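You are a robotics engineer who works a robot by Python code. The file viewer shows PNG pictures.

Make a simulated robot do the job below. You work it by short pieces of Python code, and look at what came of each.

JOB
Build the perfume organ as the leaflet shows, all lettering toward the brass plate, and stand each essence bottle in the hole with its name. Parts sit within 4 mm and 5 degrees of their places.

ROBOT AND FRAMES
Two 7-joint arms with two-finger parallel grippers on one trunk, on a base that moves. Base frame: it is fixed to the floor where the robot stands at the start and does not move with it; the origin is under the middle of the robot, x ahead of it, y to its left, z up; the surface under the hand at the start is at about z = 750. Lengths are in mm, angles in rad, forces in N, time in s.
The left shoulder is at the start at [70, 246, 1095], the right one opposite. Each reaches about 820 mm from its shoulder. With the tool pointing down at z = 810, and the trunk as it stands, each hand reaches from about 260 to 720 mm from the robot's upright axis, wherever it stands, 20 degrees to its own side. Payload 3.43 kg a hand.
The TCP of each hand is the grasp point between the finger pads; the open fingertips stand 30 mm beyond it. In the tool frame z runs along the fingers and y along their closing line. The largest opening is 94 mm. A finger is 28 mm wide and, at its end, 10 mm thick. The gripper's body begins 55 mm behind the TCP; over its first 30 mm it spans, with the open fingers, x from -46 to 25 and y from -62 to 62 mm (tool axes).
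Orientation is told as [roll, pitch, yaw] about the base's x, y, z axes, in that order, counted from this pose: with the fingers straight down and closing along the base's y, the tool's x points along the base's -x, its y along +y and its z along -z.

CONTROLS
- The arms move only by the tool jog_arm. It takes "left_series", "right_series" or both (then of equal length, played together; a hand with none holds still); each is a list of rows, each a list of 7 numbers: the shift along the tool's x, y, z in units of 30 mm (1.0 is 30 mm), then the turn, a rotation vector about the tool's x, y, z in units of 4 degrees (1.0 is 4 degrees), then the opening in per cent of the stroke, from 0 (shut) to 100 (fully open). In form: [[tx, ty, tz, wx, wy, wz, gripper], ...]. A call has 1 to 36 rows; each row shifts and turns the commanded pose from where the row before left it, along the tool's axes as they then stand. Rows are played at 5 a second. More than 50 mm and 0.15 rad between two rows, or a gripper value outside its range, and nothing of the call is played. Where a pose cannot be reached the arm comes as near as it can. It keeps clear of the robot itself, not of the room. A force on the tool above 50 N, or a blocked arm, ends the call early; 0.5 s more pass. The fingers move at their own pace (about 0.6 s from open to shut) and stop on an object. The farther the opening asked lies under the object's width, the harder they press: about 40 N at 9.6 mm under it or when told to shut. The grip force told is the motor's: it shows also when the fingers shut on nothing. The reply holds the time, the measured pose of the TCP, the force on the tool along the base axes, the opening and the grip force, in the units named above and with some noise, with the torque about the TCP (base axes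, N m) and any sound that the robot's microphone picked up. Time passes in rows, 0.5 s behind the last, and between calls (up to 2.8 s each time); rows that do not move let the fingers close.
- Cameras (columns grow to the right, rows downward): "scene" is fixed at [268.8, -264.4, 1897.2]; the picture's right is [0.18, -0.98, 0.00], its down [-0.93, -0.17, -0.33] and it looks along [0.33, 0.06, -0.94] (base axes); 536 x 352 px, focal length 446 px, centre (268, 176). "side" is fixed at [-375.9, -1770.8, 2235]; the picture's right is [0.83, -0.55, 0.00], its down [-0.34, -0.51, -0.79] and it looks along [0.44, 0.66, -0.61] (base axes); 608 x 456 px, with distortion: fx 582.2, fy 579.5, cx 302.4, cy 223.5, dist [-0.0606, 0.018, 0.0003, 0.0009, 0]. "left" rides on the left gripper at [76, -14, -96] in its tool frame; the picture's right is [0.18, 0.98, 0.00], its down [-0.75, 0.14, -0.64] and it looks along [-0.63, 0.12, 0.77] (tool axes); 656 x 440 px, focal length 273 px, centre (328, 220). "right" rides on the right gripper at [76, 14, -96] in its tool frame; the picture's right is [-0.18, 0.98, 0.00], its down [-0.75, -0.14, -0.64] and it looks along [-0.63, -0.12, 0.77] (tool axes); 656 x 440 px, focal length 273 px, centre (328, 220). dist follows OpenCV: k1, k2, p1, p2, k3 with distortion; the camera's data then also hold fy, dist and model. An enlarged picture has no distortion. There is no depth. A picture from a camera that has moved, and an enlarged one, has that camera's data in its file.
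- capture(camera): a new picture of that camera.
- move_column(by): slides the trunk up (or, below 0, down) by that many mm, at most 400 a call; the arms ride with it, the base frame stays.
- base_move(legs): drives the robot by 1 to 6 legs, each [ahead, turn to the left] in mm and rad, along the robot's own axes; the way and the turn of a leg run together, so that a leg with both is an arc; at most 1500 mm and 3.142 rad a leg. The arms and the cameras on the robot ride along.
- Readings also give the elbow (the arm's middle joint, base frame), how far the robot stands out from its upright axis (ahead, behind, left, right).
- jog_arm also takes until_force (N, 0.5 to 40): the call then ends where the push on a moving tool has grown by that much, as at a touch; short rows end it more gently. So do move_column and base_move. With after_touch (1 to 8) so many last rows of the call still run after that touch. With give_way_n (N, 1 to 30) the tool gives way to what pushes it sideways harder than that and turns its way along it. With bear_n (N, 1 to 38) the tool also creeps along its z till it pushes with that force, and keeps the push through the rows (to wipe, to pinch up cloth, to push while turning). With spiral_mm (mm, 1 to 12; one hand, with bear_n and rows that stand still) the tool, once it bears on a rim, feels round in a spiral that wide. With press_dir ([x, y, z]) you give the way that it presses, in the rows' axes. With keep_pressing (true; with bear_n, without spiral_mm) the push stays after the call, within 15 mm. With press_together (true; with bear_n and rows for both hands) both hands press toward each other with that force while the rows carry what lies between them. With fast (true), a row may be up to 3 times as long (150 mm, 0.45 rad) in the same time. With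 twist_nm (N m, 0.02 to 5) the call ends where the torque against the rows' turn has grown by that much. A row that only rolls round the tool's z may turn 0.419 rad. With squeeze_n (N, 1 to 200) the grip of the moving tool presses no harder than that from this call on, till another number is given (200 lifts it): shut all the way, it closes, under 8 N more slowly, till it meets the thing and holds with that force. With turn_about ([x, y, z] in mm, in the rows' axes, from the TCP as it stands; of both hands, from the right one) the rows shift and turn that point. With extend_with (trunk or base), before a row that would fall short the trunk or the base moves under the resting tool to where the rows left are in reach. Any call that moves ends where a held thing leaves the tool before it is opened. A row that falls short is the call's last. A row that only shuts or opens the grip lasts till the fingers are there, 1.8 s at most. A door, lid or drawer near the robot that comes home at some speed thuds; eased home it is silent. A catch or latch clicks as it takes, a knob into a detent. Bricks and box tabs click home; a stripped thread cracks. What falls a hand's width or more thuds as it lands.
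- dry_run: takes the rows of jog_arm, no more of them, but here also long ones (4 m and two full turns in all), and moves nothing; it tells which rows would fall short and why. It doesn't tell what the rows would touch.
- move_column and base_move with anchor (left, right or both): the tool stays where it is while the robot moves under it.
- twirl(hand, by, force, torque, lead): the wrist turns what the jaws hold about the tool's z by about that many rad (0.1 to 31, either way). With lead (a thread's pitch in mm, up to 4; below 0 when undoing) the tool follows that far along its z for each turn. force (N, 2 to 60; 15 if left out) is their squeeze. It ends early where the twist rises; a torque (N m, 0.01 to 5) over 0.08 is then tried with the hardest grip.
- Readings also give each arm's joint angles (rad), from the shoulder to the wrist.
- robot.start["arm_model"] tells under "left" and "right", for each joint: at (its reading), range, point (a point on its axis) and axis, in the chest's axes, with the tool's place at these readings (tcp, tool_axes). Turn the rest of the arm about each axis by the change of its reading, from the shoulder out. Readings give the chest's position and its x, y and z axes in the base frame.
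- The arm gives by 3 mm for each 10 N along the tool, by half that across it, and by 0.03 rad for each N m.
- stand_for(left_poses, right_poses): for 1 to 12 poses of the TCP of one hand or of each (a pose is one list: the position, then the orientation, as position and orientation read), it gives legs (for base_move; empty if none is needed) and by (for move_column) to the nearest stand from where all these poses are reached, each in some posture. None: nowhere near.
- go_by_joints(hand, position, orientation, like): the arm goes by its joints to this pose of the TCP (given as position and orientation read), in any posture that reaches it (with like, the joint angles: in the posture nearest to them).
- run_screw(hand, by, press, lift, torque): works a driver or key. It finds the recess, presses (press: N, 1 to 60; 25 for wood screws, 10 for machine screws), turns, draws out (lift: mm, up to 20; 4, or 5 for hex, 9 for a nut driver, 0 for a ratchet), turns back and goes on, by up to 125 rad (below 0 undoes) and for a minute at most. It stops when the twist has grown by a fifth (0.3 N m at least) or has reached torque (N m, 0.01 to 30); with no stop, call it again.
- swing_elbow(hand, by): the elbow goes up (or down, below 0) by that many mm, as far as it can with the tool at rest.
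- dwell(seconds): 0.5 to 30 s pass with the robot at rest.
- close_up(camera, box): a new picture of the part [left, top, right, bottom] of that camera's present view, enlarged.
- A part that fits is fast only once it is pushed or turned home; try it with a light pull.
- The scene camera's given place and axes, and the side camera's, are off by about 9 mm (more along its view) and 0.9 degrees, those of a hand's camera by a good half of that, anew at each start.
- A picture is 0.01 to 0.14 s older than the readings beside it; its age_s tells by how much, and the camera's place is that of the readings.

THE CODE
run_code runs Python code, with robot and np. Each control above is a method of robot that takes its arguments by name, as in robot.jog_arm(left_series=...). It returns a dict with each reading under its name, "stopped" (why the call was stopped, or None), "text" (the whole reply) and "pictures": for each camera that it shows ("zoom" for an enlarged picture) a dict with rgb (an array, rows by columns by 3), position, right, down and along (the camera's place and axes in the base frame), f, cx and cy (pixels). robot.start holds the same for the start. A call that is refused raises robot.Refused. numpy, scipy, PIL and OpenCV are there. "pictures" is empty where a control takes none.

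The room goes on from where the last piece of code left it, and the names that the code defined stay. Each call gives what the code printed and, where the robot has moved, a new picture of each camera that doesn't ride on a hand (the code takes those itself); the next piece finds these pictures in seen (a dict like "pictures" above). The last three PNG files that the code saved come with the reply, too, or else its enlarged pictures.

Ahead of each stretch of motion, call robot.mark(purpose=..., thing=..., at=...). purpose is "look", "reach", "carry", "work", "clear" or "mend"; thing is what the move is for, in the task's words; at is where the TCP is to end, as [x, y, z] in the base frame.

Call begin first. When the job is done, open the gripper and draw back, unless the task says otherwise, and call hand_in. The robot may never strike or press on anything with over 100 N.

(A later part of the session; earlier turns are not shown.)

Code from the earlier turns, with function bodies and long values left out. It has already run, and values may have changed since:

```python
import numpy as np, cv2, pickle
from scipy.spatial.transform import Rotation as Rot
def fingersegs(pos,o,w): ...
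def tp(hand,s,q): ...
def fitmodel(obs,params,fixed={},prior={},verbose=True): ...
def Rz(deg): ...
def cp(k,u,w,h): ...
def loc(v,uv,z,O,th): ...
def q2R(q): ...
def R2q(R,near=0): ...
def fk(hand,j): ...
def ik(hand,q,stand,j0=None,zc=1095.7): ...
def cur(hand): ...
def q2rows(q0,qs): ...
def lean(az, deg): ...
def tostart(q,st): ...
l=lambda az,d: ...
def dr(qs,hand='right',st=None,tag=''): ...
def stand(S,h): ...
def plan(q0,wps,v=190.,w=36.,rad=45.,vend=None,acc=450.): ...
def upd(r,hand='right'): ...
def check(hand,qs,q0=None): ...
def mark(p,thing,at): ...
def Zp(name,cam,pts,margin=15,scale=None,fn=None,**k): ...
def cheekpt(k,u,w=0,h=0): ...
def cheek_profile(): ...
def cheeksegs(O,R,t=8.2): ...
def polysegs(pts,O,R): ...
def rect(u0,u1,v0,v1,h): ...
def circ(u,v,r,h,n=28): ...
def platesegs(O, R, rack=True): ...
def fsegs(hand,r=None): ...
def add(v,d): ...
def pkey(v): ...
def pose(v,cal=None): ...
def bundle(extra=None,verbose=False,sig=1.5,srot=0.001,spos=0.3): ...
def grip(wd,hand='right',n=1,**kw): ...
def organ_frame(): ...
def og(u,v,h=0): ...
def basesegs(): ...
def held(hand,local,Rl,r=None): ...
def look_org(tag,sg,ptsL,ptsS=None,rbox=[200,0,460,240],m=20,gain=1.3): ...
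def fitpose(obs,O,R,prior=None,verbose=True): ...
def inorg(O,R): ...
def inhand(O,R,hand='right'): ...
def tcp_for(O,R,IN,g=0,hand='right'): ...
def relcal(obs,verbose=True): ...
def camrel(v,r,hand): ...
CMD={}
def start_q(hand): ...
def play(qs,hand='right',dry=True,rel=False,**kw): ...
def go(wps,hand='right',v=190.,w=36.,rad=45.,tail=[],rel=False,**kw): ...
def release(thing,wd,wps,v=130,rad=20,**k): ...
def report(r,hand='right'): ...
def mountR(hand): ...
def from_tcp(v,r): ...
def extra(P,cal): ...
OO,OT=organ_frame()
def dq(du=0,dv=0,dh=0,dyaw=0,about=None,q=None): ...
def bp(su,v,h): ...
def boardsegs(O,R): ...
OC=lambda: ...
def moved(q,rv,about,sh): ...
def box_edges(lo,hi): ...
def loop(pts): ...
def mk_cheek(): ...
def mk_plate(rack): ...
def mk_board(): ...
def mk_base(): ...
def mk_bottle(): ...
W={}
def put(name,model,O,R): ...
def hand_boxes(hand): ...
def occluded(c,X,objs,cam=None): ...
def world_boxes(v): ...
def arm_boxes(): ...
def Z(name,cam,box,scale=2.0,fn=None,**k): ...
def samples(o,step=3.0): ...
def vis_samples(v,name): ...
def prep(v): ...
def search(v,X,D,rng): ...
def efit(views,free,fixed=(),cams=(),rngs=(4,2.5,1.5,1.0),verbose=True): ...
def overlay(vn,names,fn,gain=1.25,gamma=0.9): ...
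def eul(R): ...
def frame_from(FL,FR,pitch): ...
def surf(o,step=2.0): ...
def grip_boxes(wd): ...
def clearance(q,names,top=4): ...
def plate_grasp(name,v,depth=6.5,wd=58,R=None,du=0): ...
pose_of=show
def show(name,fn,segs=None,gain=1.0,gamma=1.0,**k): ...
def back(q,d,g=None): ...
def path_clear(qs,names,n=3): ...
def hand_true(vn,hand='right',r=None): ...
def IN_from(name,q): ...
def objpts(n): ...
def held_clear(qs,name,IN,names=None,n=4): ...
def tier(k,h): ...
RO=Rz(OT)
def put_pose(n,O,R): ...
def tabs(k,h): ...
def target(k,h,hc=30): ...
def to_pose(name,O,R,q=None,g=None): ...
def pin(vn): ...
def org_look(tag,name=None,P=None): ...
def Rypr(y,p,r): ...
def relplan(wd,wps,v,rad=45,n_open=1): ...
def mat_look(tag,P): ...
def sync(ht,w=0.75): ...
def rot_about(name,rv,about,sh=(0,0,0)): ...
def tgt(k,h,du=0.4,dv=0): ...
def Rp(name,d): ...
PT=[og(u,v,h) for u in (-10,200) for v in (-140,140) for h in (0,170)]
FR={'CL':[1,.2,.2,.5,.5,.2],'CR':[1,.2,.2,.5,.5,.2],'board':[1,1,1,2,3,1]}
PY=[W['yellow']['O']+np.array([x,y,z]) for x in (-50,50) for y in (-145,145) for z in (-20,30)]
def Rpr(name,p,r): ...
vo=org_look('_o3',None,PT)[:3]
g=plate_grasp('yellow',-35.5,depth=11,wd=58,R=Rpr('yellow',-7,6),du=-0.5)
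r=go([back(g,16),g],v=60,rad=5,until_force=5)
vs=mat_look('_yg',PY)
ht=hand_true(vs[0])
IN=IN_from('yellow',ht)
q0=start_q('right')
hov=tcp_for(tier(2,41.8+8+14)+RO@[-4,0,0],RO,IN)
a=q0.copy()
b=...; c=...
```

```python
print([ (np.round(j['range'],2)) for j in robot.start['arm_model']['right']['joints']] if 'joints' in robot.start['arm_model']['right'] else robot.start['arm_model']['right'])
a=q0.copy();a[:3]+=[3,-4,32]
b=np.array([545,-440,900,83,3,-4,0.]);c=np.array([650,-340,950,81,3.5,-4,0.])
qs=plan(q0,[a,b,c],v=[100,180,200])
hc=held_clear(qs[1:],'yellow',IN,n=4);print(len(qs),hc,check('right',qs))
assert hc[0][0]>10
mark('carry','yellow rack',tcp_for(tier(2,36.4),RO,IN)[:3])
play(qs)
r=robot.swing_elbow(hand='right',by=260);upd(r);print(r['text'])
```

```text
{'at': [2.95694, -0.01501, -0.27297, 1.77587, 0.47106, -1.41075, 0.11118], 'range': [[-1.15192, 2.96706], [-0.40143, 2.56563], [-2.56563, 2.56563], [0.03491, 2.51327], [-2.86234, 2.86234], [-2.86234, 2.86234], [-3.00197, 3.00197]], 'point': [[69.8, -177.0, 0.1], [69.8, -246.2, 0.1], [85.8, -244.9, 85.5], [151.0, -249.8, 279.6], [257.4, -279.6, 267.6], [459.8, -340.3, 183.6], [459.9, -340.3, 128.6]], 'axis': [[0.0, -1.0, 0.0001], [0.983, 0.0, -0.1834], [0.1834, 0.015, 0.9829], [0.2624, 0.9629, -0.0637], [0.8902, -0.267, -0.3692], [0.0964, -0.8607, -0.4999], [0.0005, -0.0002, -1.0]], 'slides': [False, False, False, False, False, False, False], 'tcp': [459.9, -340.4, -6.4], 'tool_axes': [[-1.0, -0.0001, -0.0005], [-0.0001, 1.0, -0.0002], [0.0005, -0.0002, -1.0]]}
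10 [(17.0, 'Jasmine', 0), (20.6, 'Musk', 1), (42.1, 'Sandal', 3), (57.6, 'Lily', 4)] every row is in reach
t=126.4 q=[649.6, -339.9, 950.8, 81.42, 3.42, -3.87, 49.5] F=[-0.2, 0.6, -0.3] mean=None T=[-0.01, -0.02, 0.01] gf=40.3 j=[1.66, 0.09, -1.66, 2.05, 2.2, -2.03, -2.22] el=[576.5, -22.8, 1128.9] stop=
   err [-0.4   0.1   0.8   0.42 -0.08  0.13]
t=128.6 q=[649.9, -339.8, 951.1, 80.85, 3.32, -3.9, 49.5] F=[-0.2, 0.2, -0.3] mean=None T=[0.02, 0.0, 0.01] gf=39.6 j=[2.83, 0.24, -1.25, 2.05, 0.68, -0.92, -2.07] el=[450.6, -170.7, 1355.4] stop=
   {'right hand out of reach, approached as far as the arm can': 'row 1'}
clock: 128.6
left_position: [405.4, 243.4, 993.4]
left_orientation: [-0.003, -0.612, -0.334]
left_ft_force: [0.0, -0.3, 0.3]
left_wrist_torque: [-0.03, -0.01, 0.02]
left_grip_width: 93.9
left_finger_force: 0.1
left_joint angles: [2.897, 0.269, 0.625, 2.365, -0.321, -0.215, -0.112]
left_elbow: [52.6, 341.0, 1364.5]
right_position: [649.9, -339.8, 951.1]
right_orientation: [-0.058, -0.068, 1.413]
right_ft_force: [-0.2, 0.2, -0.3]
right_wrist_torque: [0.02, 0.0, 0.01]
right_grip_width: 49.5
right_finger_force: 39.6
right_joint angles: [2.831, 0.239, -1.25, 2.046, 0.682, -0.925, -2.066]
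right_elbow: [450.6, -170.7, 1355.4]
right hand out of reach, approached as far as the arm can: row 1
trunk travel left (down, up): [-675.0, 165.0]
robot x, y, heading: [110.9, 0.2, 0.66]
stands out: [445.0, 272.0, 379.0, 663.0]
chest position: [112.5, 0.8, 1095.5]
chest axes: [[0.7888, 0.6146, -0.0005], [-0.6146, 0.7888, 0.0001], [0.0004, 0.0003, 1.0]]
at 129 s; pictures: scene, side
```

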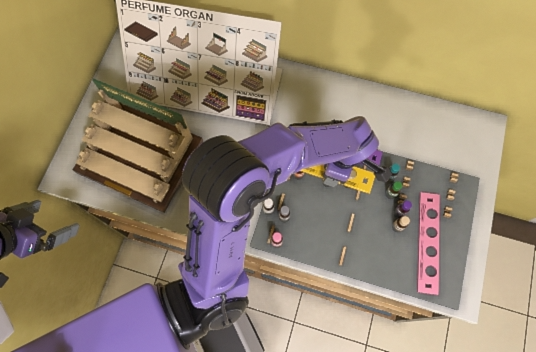

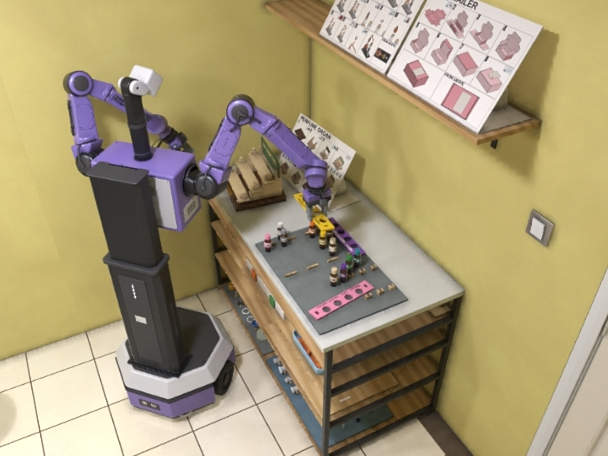

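```python
q0=start_q('right')
c=np.array([668,-130,990,79,3.6,-5,0.]);d=hov.copy();d[:3]+=RO@[-10,0,50]
qs=plan(q0,[c,d,hov],v=[230,230,110])
qq=[np.r_[q[:6],49.5] for q in qs]
hc=held_clear(qs[1:],'yellow',IN,n=4);pc=path_clear(qq[1:],[n for n in W if n!='yellow'],3);ck=check('right',qs)
print(hc,pc,ck)
assert hc[0][0]>6 and pc[0][0][0]>6
mark('carry','yellow rack',tcp_for(tier(2,36.4),RO,IN)[:3])
play(qs)
vs=org_look('_hy','yellow',PT);W['yellow']['O'][2]-=1.2
pose_of('yellow')
efit(vs,{'yellow':[2,2,1,2,2,2]},fixed=('base','CL','CR','board','S1','S2','S3'),cams=(vs[0],vs[3]),rngs=(6,4,2.5,1.5,1))
pose_of('yellow');ht=hand_true(vs[3]);print(ht.round(1),CMD['right'].round(1));print(inorg(*target(2,36.4,38)))
overlay(vs[0],['yellow','CL','CR','base','S1'],'a.png');overlay(vs[1],['yellow','CL','CR','base','S1'],'b.png');overlay(vs[3],['yellow','CL','CR','board','S2'],'c.png')
```

```text
[(8.6, 'CL', 13), (9.9, 'CR', 13), (16.8, 'board', 5), (45.7, 'S3', 13)] [((7.9, 'board', 'fin-'), 13), ((10.0, 'board', 'fin-'), 12), ((15.3, 'board', 'tip-'), 11)] every row is in reach
t=132.2 q=[690.3, 138.6, 940.5, 77.13, 3.63, -8.1, 49.5] F=[0.2, -0.3, 0.0] mean=None T=[-0.05, -0.01, -0.02] gf=40.1 j=[2.59, -0.22, -0.13, 1.76, 0.55, -0.83, -0.68] el=[418.8, 1.9, 1321.7] stop=
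   err [-1.65 -0.67  1.86  0.04 -0.07  0.09]
yellow (array([140.76,  -1.08, 146.29]), array([-0.1 ,  0.07,  0.04]))
yellow moved [ 0.05  0.03  0.2  -0.25  2.3   0.17] sd [0.05 0.19 0.1  0.14 0.1  0.08] {'l_hy': (274, 74), 'sd_hy': (211, 75), 'sc_hy': (69, 47), 'r_hy': (137, 78)}
 cam right [-0.1  -0.13  0.15] [ 0.5  2.4 -0.8]
 cam left [-0.02  0.08 -0.08] [1.4 1.9 0.7]
yellow (array([140.51,   1.22, 146.46]), array([-0.05,  0.1 ,  0.23]))
[690.8 140.9 939.7  77.3   3.6  -8.2  49.5] [692.  139.3 938.6  77.1   3.7  -8.2   0. ]
(array([145.43,  -0.6 , 118.3 ]), array([0.  , 0.  , 0.24]))
at 132 s; pictures: scene, side, a.png, b.png, c.png
```

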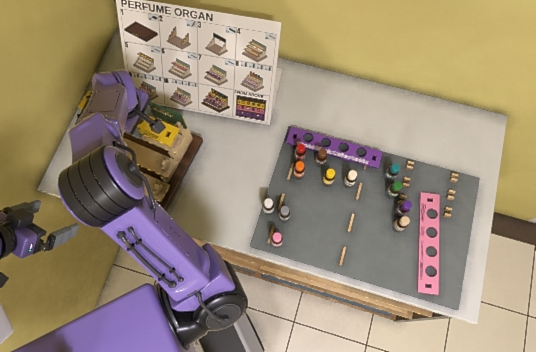

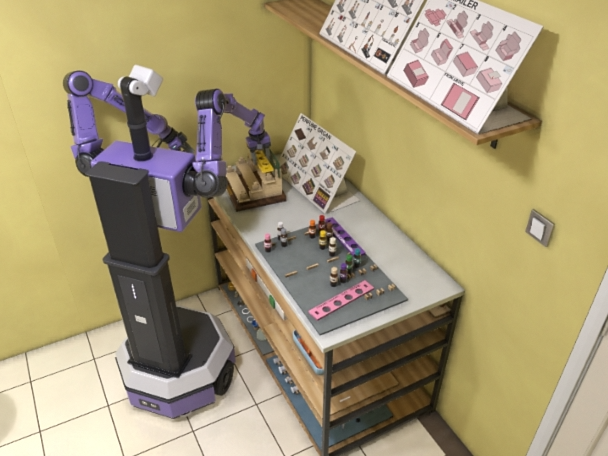

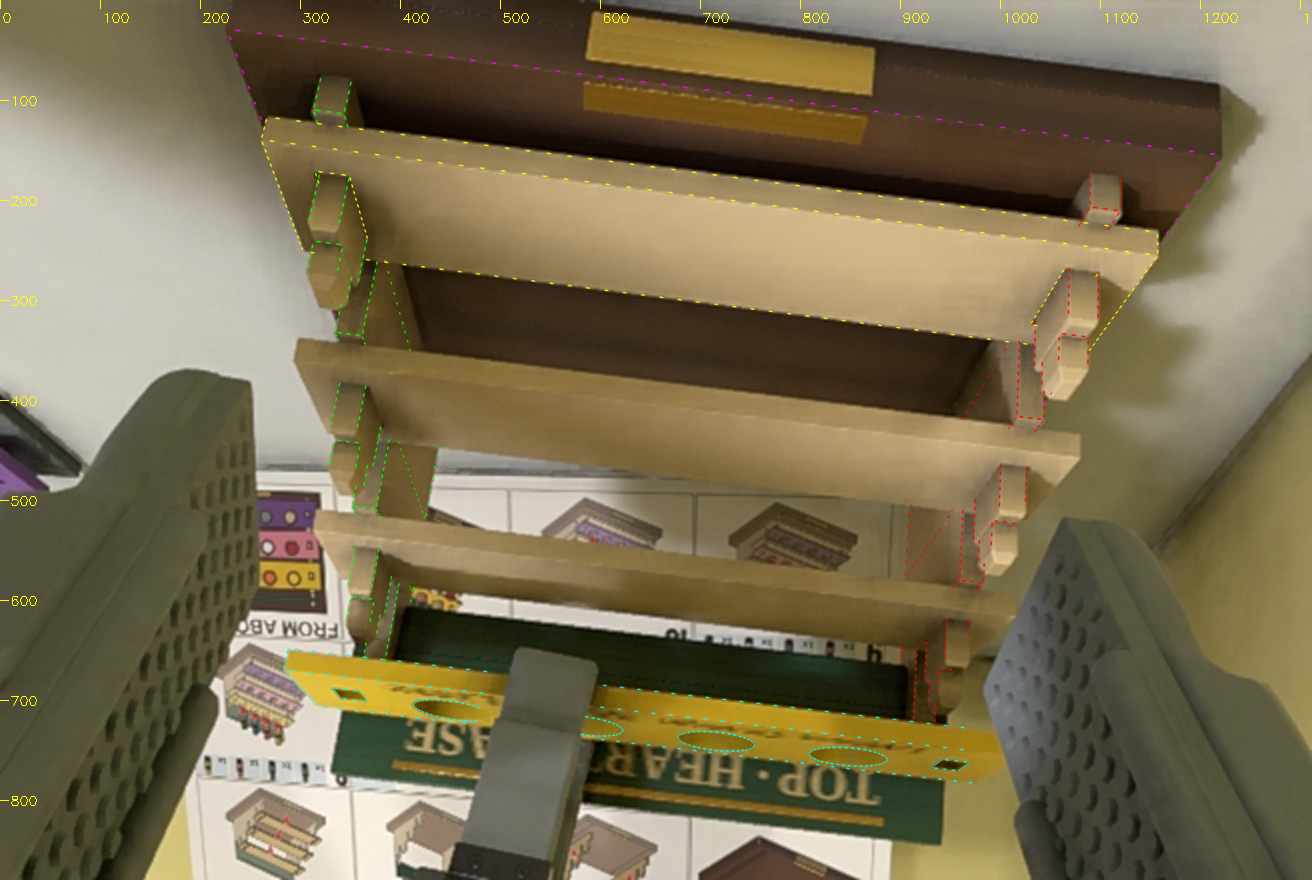

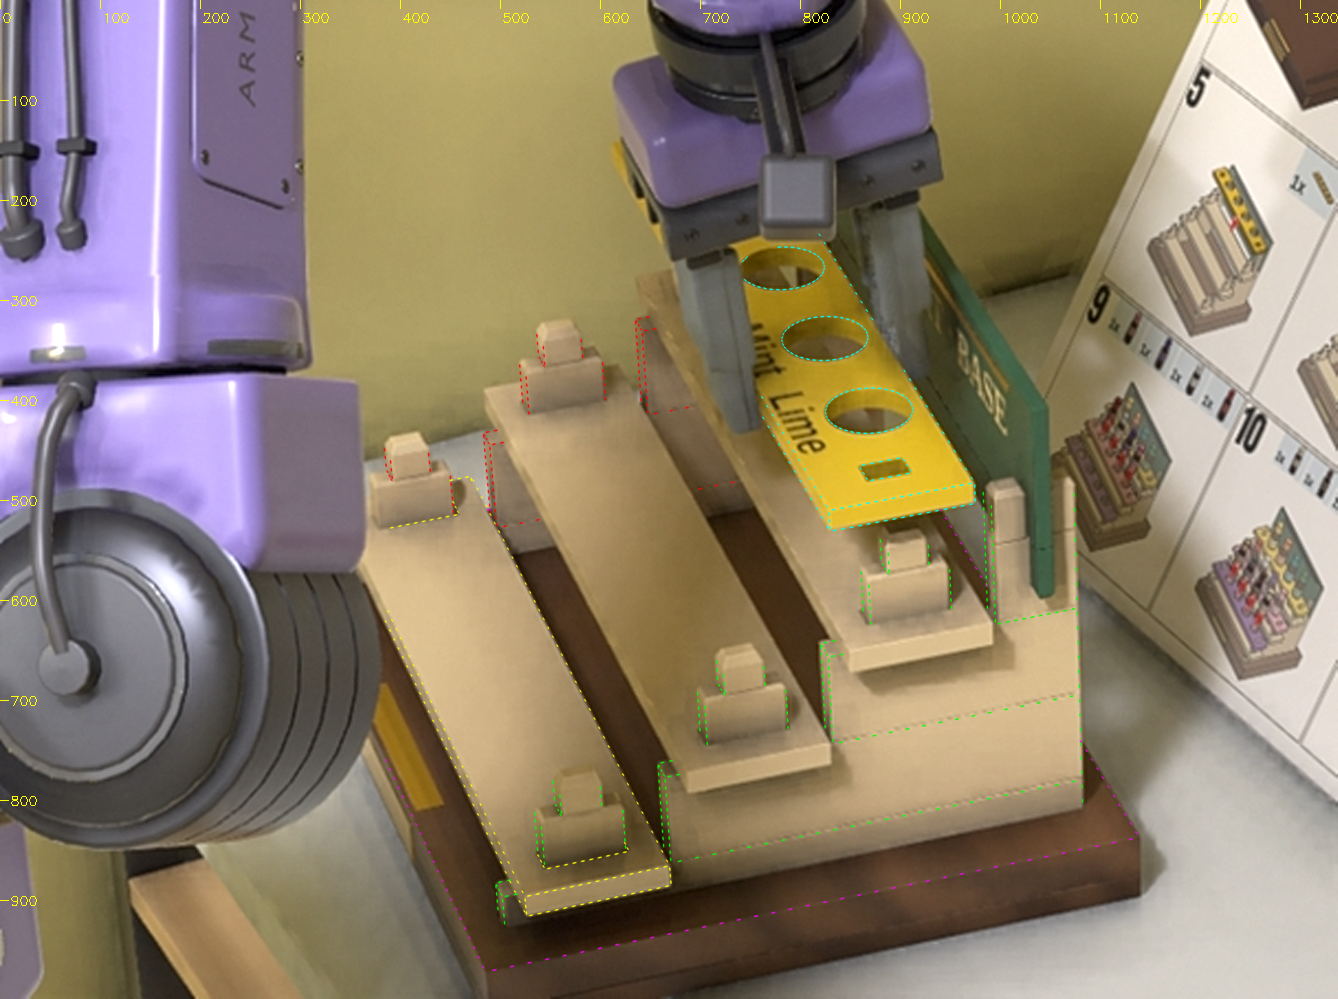

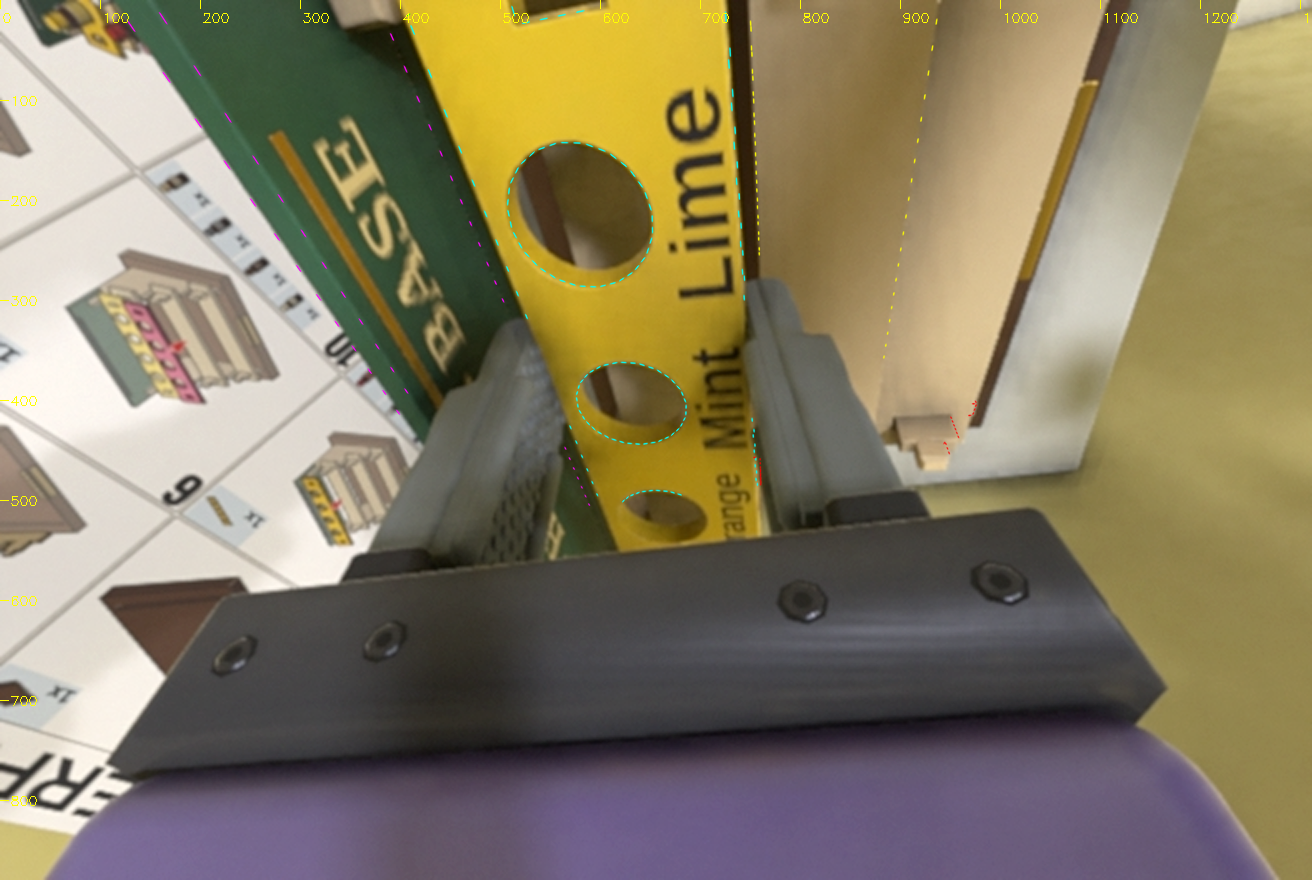

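```python
def tgt2(k,h,du=0.2,dv=0.2):
    O,R=target(k,h,38);return O+RO@[du,dv,0],R
q1=to_pose('yellow',*tgt2(2,54));q2=to_pose('yellow',*tgt2(2,35.3))
print(start_q('right').round(1),q1.round(1),q2.round(1))
r=go([q1,q2],v=[25,25],w=8,rad=2,until_force=6)
print(r['stopped'])
vs=org_look('_py','yellow',PT);W['yellow']['O'][2]-=1.0
pose_of('yellow')
efit(vs,{'yellow':[2,1,1,2,2,2],'S3':[.5,.5,.5,1,2,1],**FR},fixed=('base','S1','S2'),cams=(vs[0],vs[3]),rngs=(6,4,2.5,1.5,1))
for n in ('yellow','S3','CL','CR','board'):pose_of(n)
ht=hand_true(vs[3]);print(ht.round(1),CMD['right'].round(1))
overlay(vs[0],['yellow','CL','CR','base','S2'],'a.png');overlay(vs[1],['yellow','CL','CR','base','S2'],'b.png')
```

```text
[692.  139.3 938.6  77.1   3.7  -8.2   0. ] [696.5 136.5 928.   77.1   3.7  -8.3   0. ] [696.5 136.5 909.3  77.1   3.7  -8.3   0. ]
t=134.0 q=[695.7, 137.8, 911.0, 77.01, 3.74, -8.07, 49.5] F=[0.4, -0.2, 1.6] mean=None T=[-0.02, 0.0, -0.09] gf=40.3 j=[2.52, -0.2, -0.13, 1.76, 0.53, -0.75, -0.71] el=[437.0, 8.6, 1311.2] stop=
   err [-0.81  1.33  1.65 -0.09  0.01  0.23]
None
yellow (array([146.25,  -0.53, 117.06]), array([ 0.02,  0.13, -0.07]))
yellow moved [-0.    0.1   0.21 -0.69  0.62  1.  ] sd [0.06 0.22 0.1  0.15 0.11 0.11] {'l_py': (245, 66), 'sd_py': (201, 76), 'sc_py': (84, 47), 'r_py': (138, 86)}
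S3 moved [-0.05  0.78  0.   -0.38  0.58  0.27] sd [0.07 0.24 0.09 0.15 0.15 0.15] {'l_py': (159, 59), 'sd_py': (107, 70), 'sc_py': (53, 49), 'r_py': (23, 91)}
CL moved [-0.13 -0.07  0.    0.18  0.06  0.05] sd [0.18 0.13 0.1  0.16 0.22 0.16] {'l_py': (152, 65), 'sd_py': (104, 70), 'r_py': (4, 0)}
CR moved [-0.3  -0.15 -0.03  0.05 -0.2  -0.  ] sd [0.13 0.07 0.08 0.11 0.17 0.15] {'l_py': (166, 75), 'sd_py': (221, 66), 'sc_py': (151, 60), 'r_py': (8, 87)}
board moved [ 0.05 -0.51 -0.09 -0.26  0.27 -0.16] sd [0.09 0.17 0.12 0.28 0.16 0.19] {'l_py': (130, 73), 'sd_py': (81, 60), 'sc_py': (70, 70), 'r_py': (49, 91)}
 cam left [-0.04  0.12 -0.08] [1.4 2.1 0.9]
 cam right [-0.02 -0.17  0.01] [-0.5  0.8 -0.1]
yellow (array([145.56,   0.09, 118.06]), array([0.01, 0.23, 0.13]))
S3 (array([145.24,   0.06,  91.85]), array([ 0.03,  0.22, -0.12]))
CL (array([ -0.44, 111.93, -16.25]), array([-0.06, -0.35, -0.06]))
CR (array([  -0.03, -112.57,  -16.59]), array([-0.37, -0.26, -0.23]))
board (array([190.46,   0.17, 167.84]), array([ 0.  , -0.76,  0.09]))
[695.5 138.6 911.   77.    3.7  -8.2  49.5] [696.5 136.5 909.3  77.1   3.7  -8.3   0. ]
at 134 s; pictures: scene, side, a.png, b.png
```

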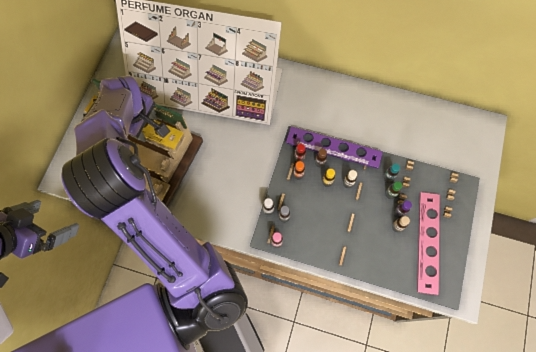

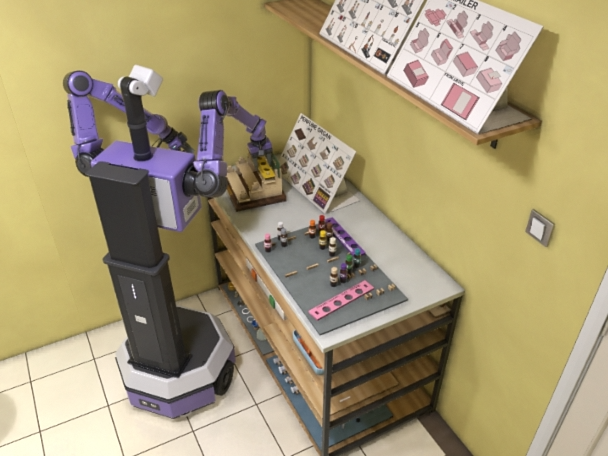

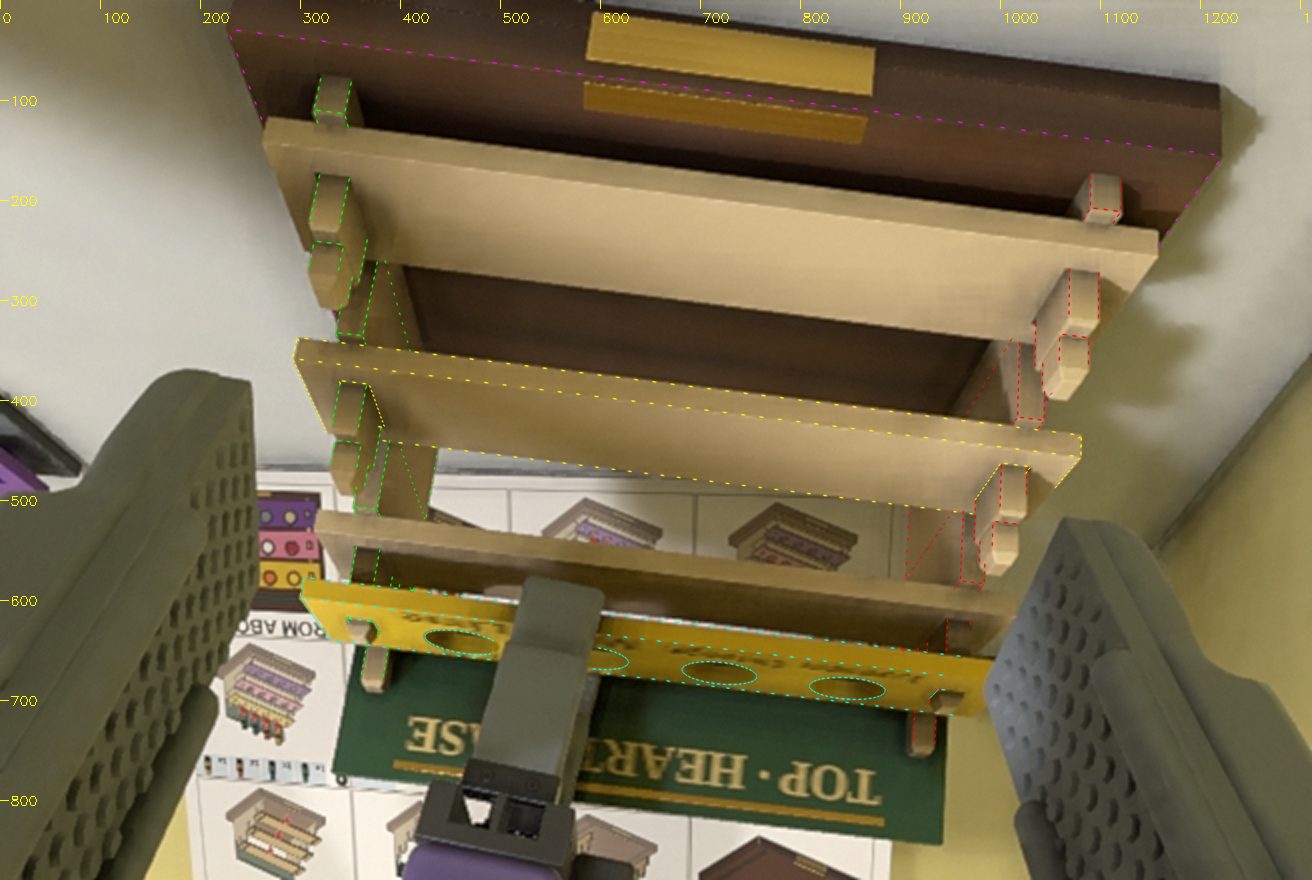

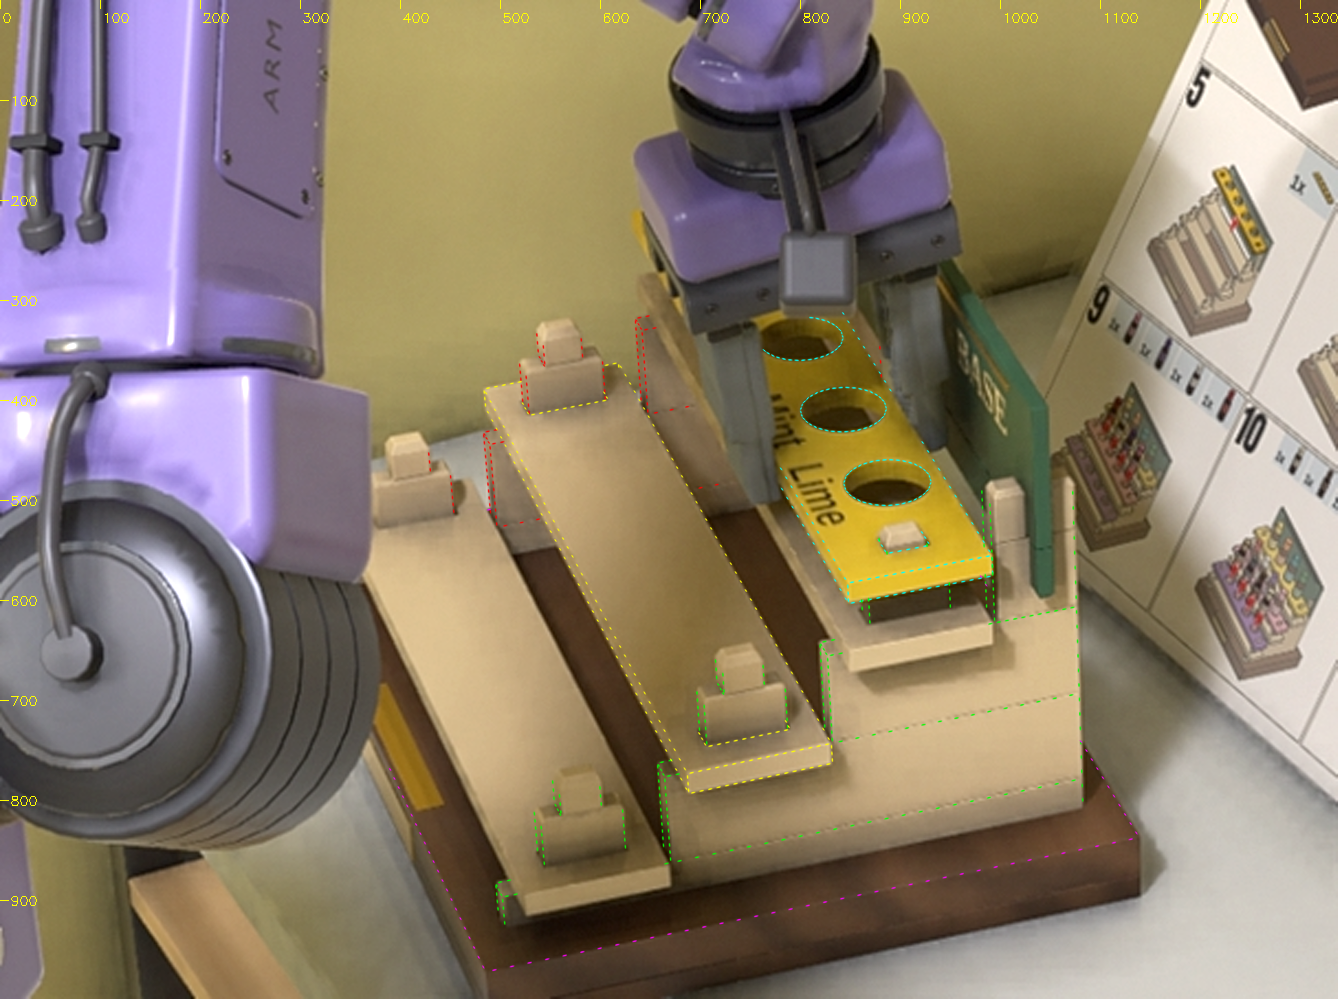

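```python
PP=[W['pink']['O']+np.array([x,y,z]) for x in (-145,145) for y in (-50,90) for z in (-10,40)]
Zp('sc_p','scene',PP,10);Zp('sd_p','side',PP,10)
efit(['sc_p','sd_p'],{'pink':[.3,.3,1,1,1,1]},fixed=('Sandal','Lavender'))
print(W['pink']['O'].round(1),eul(W['pink']['R']))
overlay('sc_p',['pink'],'a.png');overlay('sd_p',['pink'],'b.png')
ORG=['base','CL','CR','board','S1','S2','S3','yellow']
def pitched(k,phi,eng,du=-1.3,dv=0.2):
    """rack pitched front-down by phi, middle of its underside eng below the peg top"""
    O,R=target(k,0,38);R=R@Rot.from_rotvec(np.radians([0,-phi,0])).as_matrix()
    top=(21.2+35.25*k)+26.3+6.3   # peg top, in fitted heights
    mid=O+RO@[du,dv,0];mid[2]=OO[2]+top-eng+4*np.cos(np.radians(phi))
    return mid+R@[0,0,4],R
q0=start_q('right')
for v in (0,25):
  for phi in (13,15,18):
    g=plate_grasp('pink',v,depth=6.3);I=IN_from('pink',g)
    p=tcp_for(*pitched(1,phi,4.5),I,g=49);p2=p.copy();p2[2]+=6;p3=p.copy();p3[6]=53.5
    up=back(p,60)
    print(v,phi,p.round(1),clearance(p,ORG,top=2),clearance(p2,ORG,top=1),clearance(p3,ORG,top=2))
    print('    ',check('right',list(plan(q0,[back(q0,60),up,p],v=200)))[:230])
```

```text
pink moved [ 0.04  0.07  0.02 -0.03 -0.03 -0.13] sd [0.05 0.18 0.03 0.04 0.06 0.07] {'sc_p': (379, 90), 'sd_p': (381, 95)}
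[ 565.5 -619.1  766.6] [-87.26   0.03   0.15]
0 13 [642.6 190.5 890.9  76.3  -3.1 -12.6  49. ] [(2.1, 'S3', 'tip-'), (3.7, 'yellow', 'fin-')] [(3.0, 'yellow', 'tip-')] [(2.1, 'S3', 'tip-'), (2.1, 'yellow', 'tip-')]
     every row is in reach
0 15 [641.6 190.7 890.6  76.3  -3.6 -14.6  49. ] [(3.2, 'S3', 'tip-'), (4.8, 'yellow', 'tip-')] [(3.2, 'yellow', 'tip-')] [(2.5, 'yellow', 'tip-'), (3.2, 'S3', 'tip-')]
     every row is in reach
0 18 [640.3 191.  890.1  76.3  -4.3 -17.5  49. ] [(4.9, 'S3', 'tip-'), (5.4, 'yellow', 'tip-')] [(3.5, 'yellow', 'tip-')] [(3.1, 'yellow', 'tip-'), (4.9, 'S3', 'tip-')]
     every row is in reach
25 13 [648.5 214.8 890.9  76.3  -3.1 -12.6  49. ] [(2.1, 'S3', 'tip-'), (3.7, 'yellow', 'fin-')] [(3.0, 'yellow', 'tip-')] [(2.1, 'S3', 'tip-'), (2.1, 'yellow', 'tip-')]
     every row is in reach
25 15 [647.6 215.  890.6  76.3  -3.6 -14.6  49. ] [(3.2, 'S3', 'tip-'), (4.8, 'yellow', 'tip-')] [(3.2, 'yellow', 'tip-')] [(2.5, 'yellow', 'tip-'), (3.2, 'S3', 'tip-')]
     every row is in reach
25 18 [646.2 215.3 890.1  76.3  -4.3 -17.5  49. ] [(5.0, 'S3', 'tip-'), (5.4, 'yellow', 'tip-')] [(3.5, 'yellow', 'tip-')] [(3.1, 'yellow', 'tip-'), (5.0, 'S3', 'tip-')]
     every row is in reach
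at 134 s; pictures: scene, side, a.png, b.png
```

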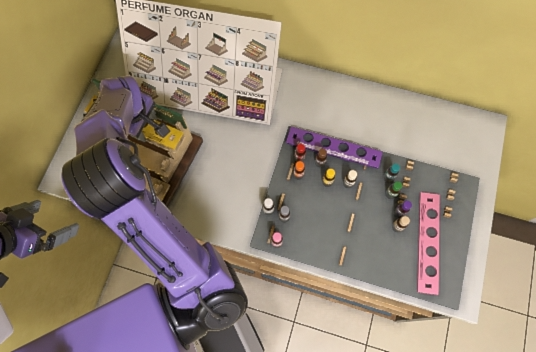

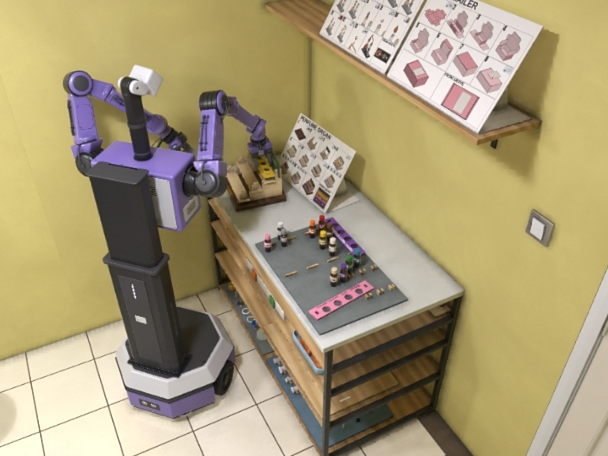

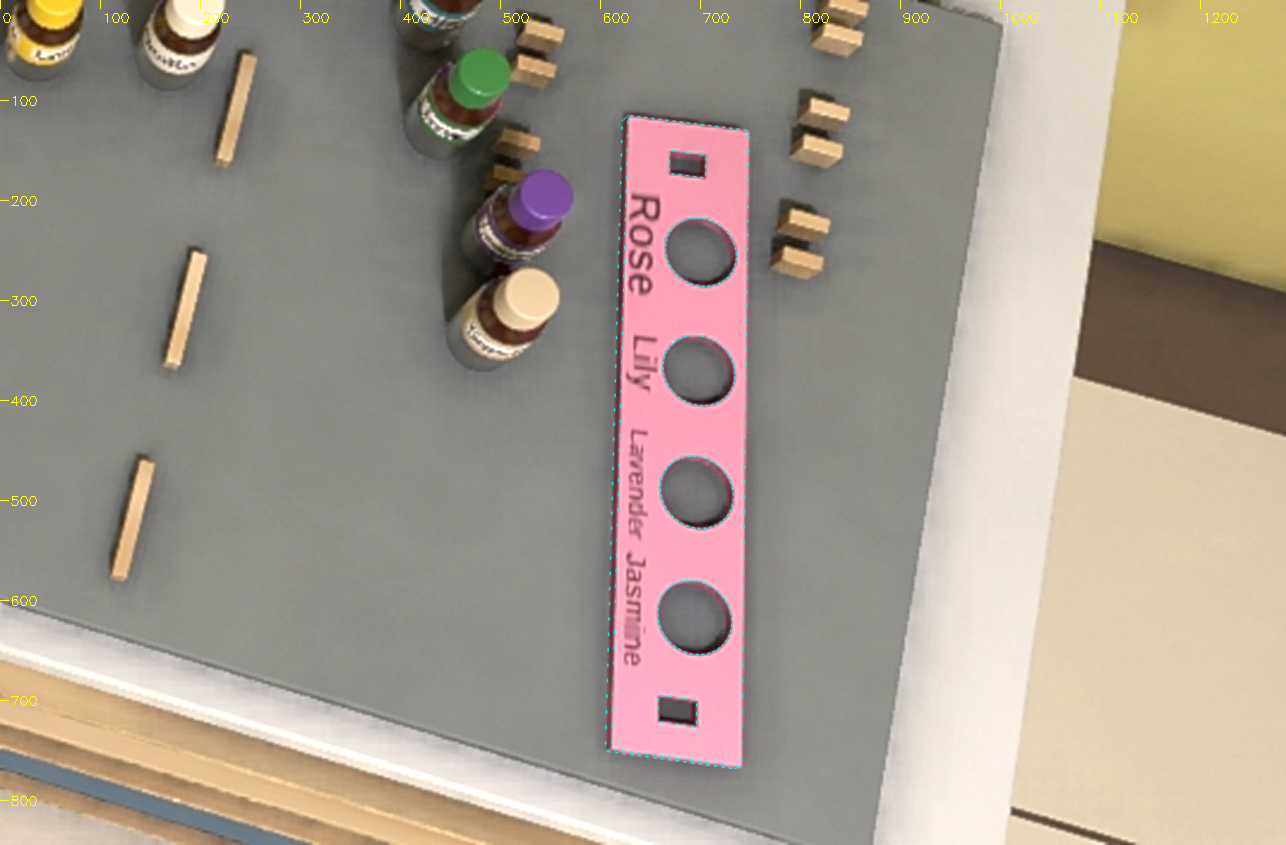

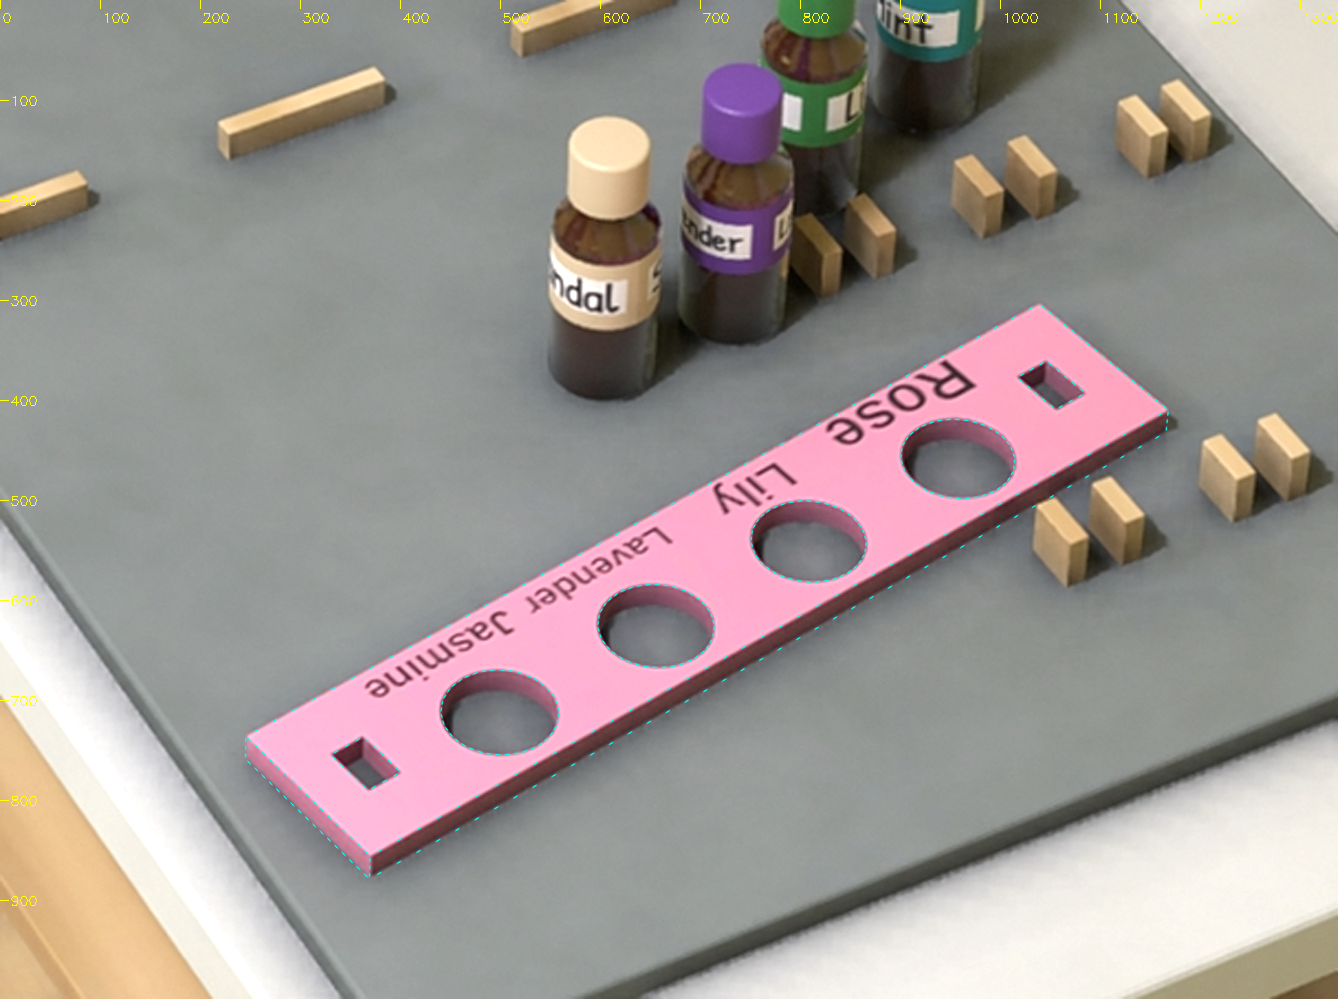

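```python
sync(ht,0.7)
q0=start_q('right');a=q0.copy();a[:3]+=RO@[-0.7,0,0];a=back(a,80,54)
g=plate_grasp('pink',0,depth=6.5,wd=60)
b=np.array([700,-60,1000,66,2,-4,58.]);c=np.array([690,-400,960,30,0,0,60.])
wps=[b,c,back(g,115),back(g,24)]
qs=list(plan(np.r_[q0[:6],54],[a],v=130))+list(plan(a,wps,v=[230,240,240,130]))
print(len(qs),path_clear(qs[2:],[n for n in W if n not in('pink',)],4),check('right',qs+[g]))
release('yellow rack',54,[a],v=130)
mark('reach','pink rack',g[:3])
go(wps,v=[230,240,240,130])
vs=mat_look('_p',PP)
efit(vs,{'pink':[.2,.2,.3,.3,.3,.3]},fixed=('Lime','Lavender','Sandal','Mint'),cams=(vs[0],))
ht=hand_true(vs[0]);print(ht.round(1),cur('right').round(1),CMD['right'].round(1));print(W['pink']['O'].round(1),eul(W['pink']['R']))
overlay(vs[0],['pink','Lavender','Sandal'],'a.png')
show(vs[1],'b.png',segs=fsegs('right'))
vo=org_look('_o4',None,PT)[:3]
PL=[.5,.5,.5,1,2,1]
efit(vo,{'yellow':PL,'S3':PL,'S2':PL,'S1':PL,**FR},fixed=('base',),cams=(vo[0],),verbose=False)
for n in ('S1','S2','S3','yellow','CL','CR','board'):pose_of(n)
overlay(vo[1],['yellow','CL','CR','base','board'],'c.png')
```

```text
27 [((10.4, 'board', 'tip-'), 0), ((18.2, 'board', 'tip-'), 1), ((21.6, 'board', 'tip-'), 4), ((22.7, 'board', 'tip-'), 5)] every row is in reach
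t=135.9 q=[683.8, 131.7, 989.9, 77.06, 3.64, -8.28, 54.4] F=[-1.1, 1.0, 0.0] mean=None T=[-0.02, 0.01, 0.0] gf=0.1 j=[2.72, -0.2, -0.12, 1.78, 0.53, -0.95, -0.62] el=[398.3, -20.5, 1344.6] stop=
   err [ 0.18 -1.24  0.41  0.01 -0.09 -0.02]
t=140.7 q=[566.7, -620.8, 812.2, 3.21, 0.11, 0.01, 59.5] F=[0.2, 1.0, -0.7] mean=None T=[0.01, -0.01, 0.03] gf=0.1 j=[2.62, 1.13, -1.67, 1.27, 1.09, -1.11, -1.25] el=[522.1, -338.3, 1180.9] stop=
   err [ 1.33 -1.66 -1.88  0.47  0.08  0.15]
pink moved [ 0.05  0.02 -0.02  0.02  0.04  0.05] sd [0.05 0.16 0.05 0.07 0.07 0.1 ] {'r_p': (169, 99), 'sd_p': (315, 93), 'sc_p': (186, 82)}
 cam right [ 0.07  0.12 -0.1 ] [ 0.6 -0.6 -1.3]
[ 567.1 -621.4  810.7    3.1    0.2    0.1   59.5] [ 566.7 -620.8  812.2    3.2    0.1    0.    59.5] [ 565.4 -619.1  814.1    2.7    0.    -0.1   60. ]
[ 565.5 -619.1  766.6] [-87.28   0.05   0.19]
S1 (array([29.59, -0.94, 21.21]), array([ 0.16, -0.77, -0.1 ]))
S2 (array([87.58,  0.06, 56.29]), array([ 0.16, -0.59,  0.13]))
S3 (array([145.71,   0.19,  91.53]), array([-0.05,  0.87, -0.22]))
yellow (array([146.06,  -0.05, 117.54]), array([ 0.02, -0.41,  0.03]))
CL (array([ -0.45, 111.88, -16.27]), array([ 0.09, -0.37, -0.02]))
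CR (array([  -0.19, -112.59,  -16.65]), array([-0.34, -0.13, -0.26]))
board (array([190.15,   0.05, 167.82]), array([-0.07, -0.69,  0.  ]))
at 141 s; pictures: scene, side, a.png, b.png, c.png
```

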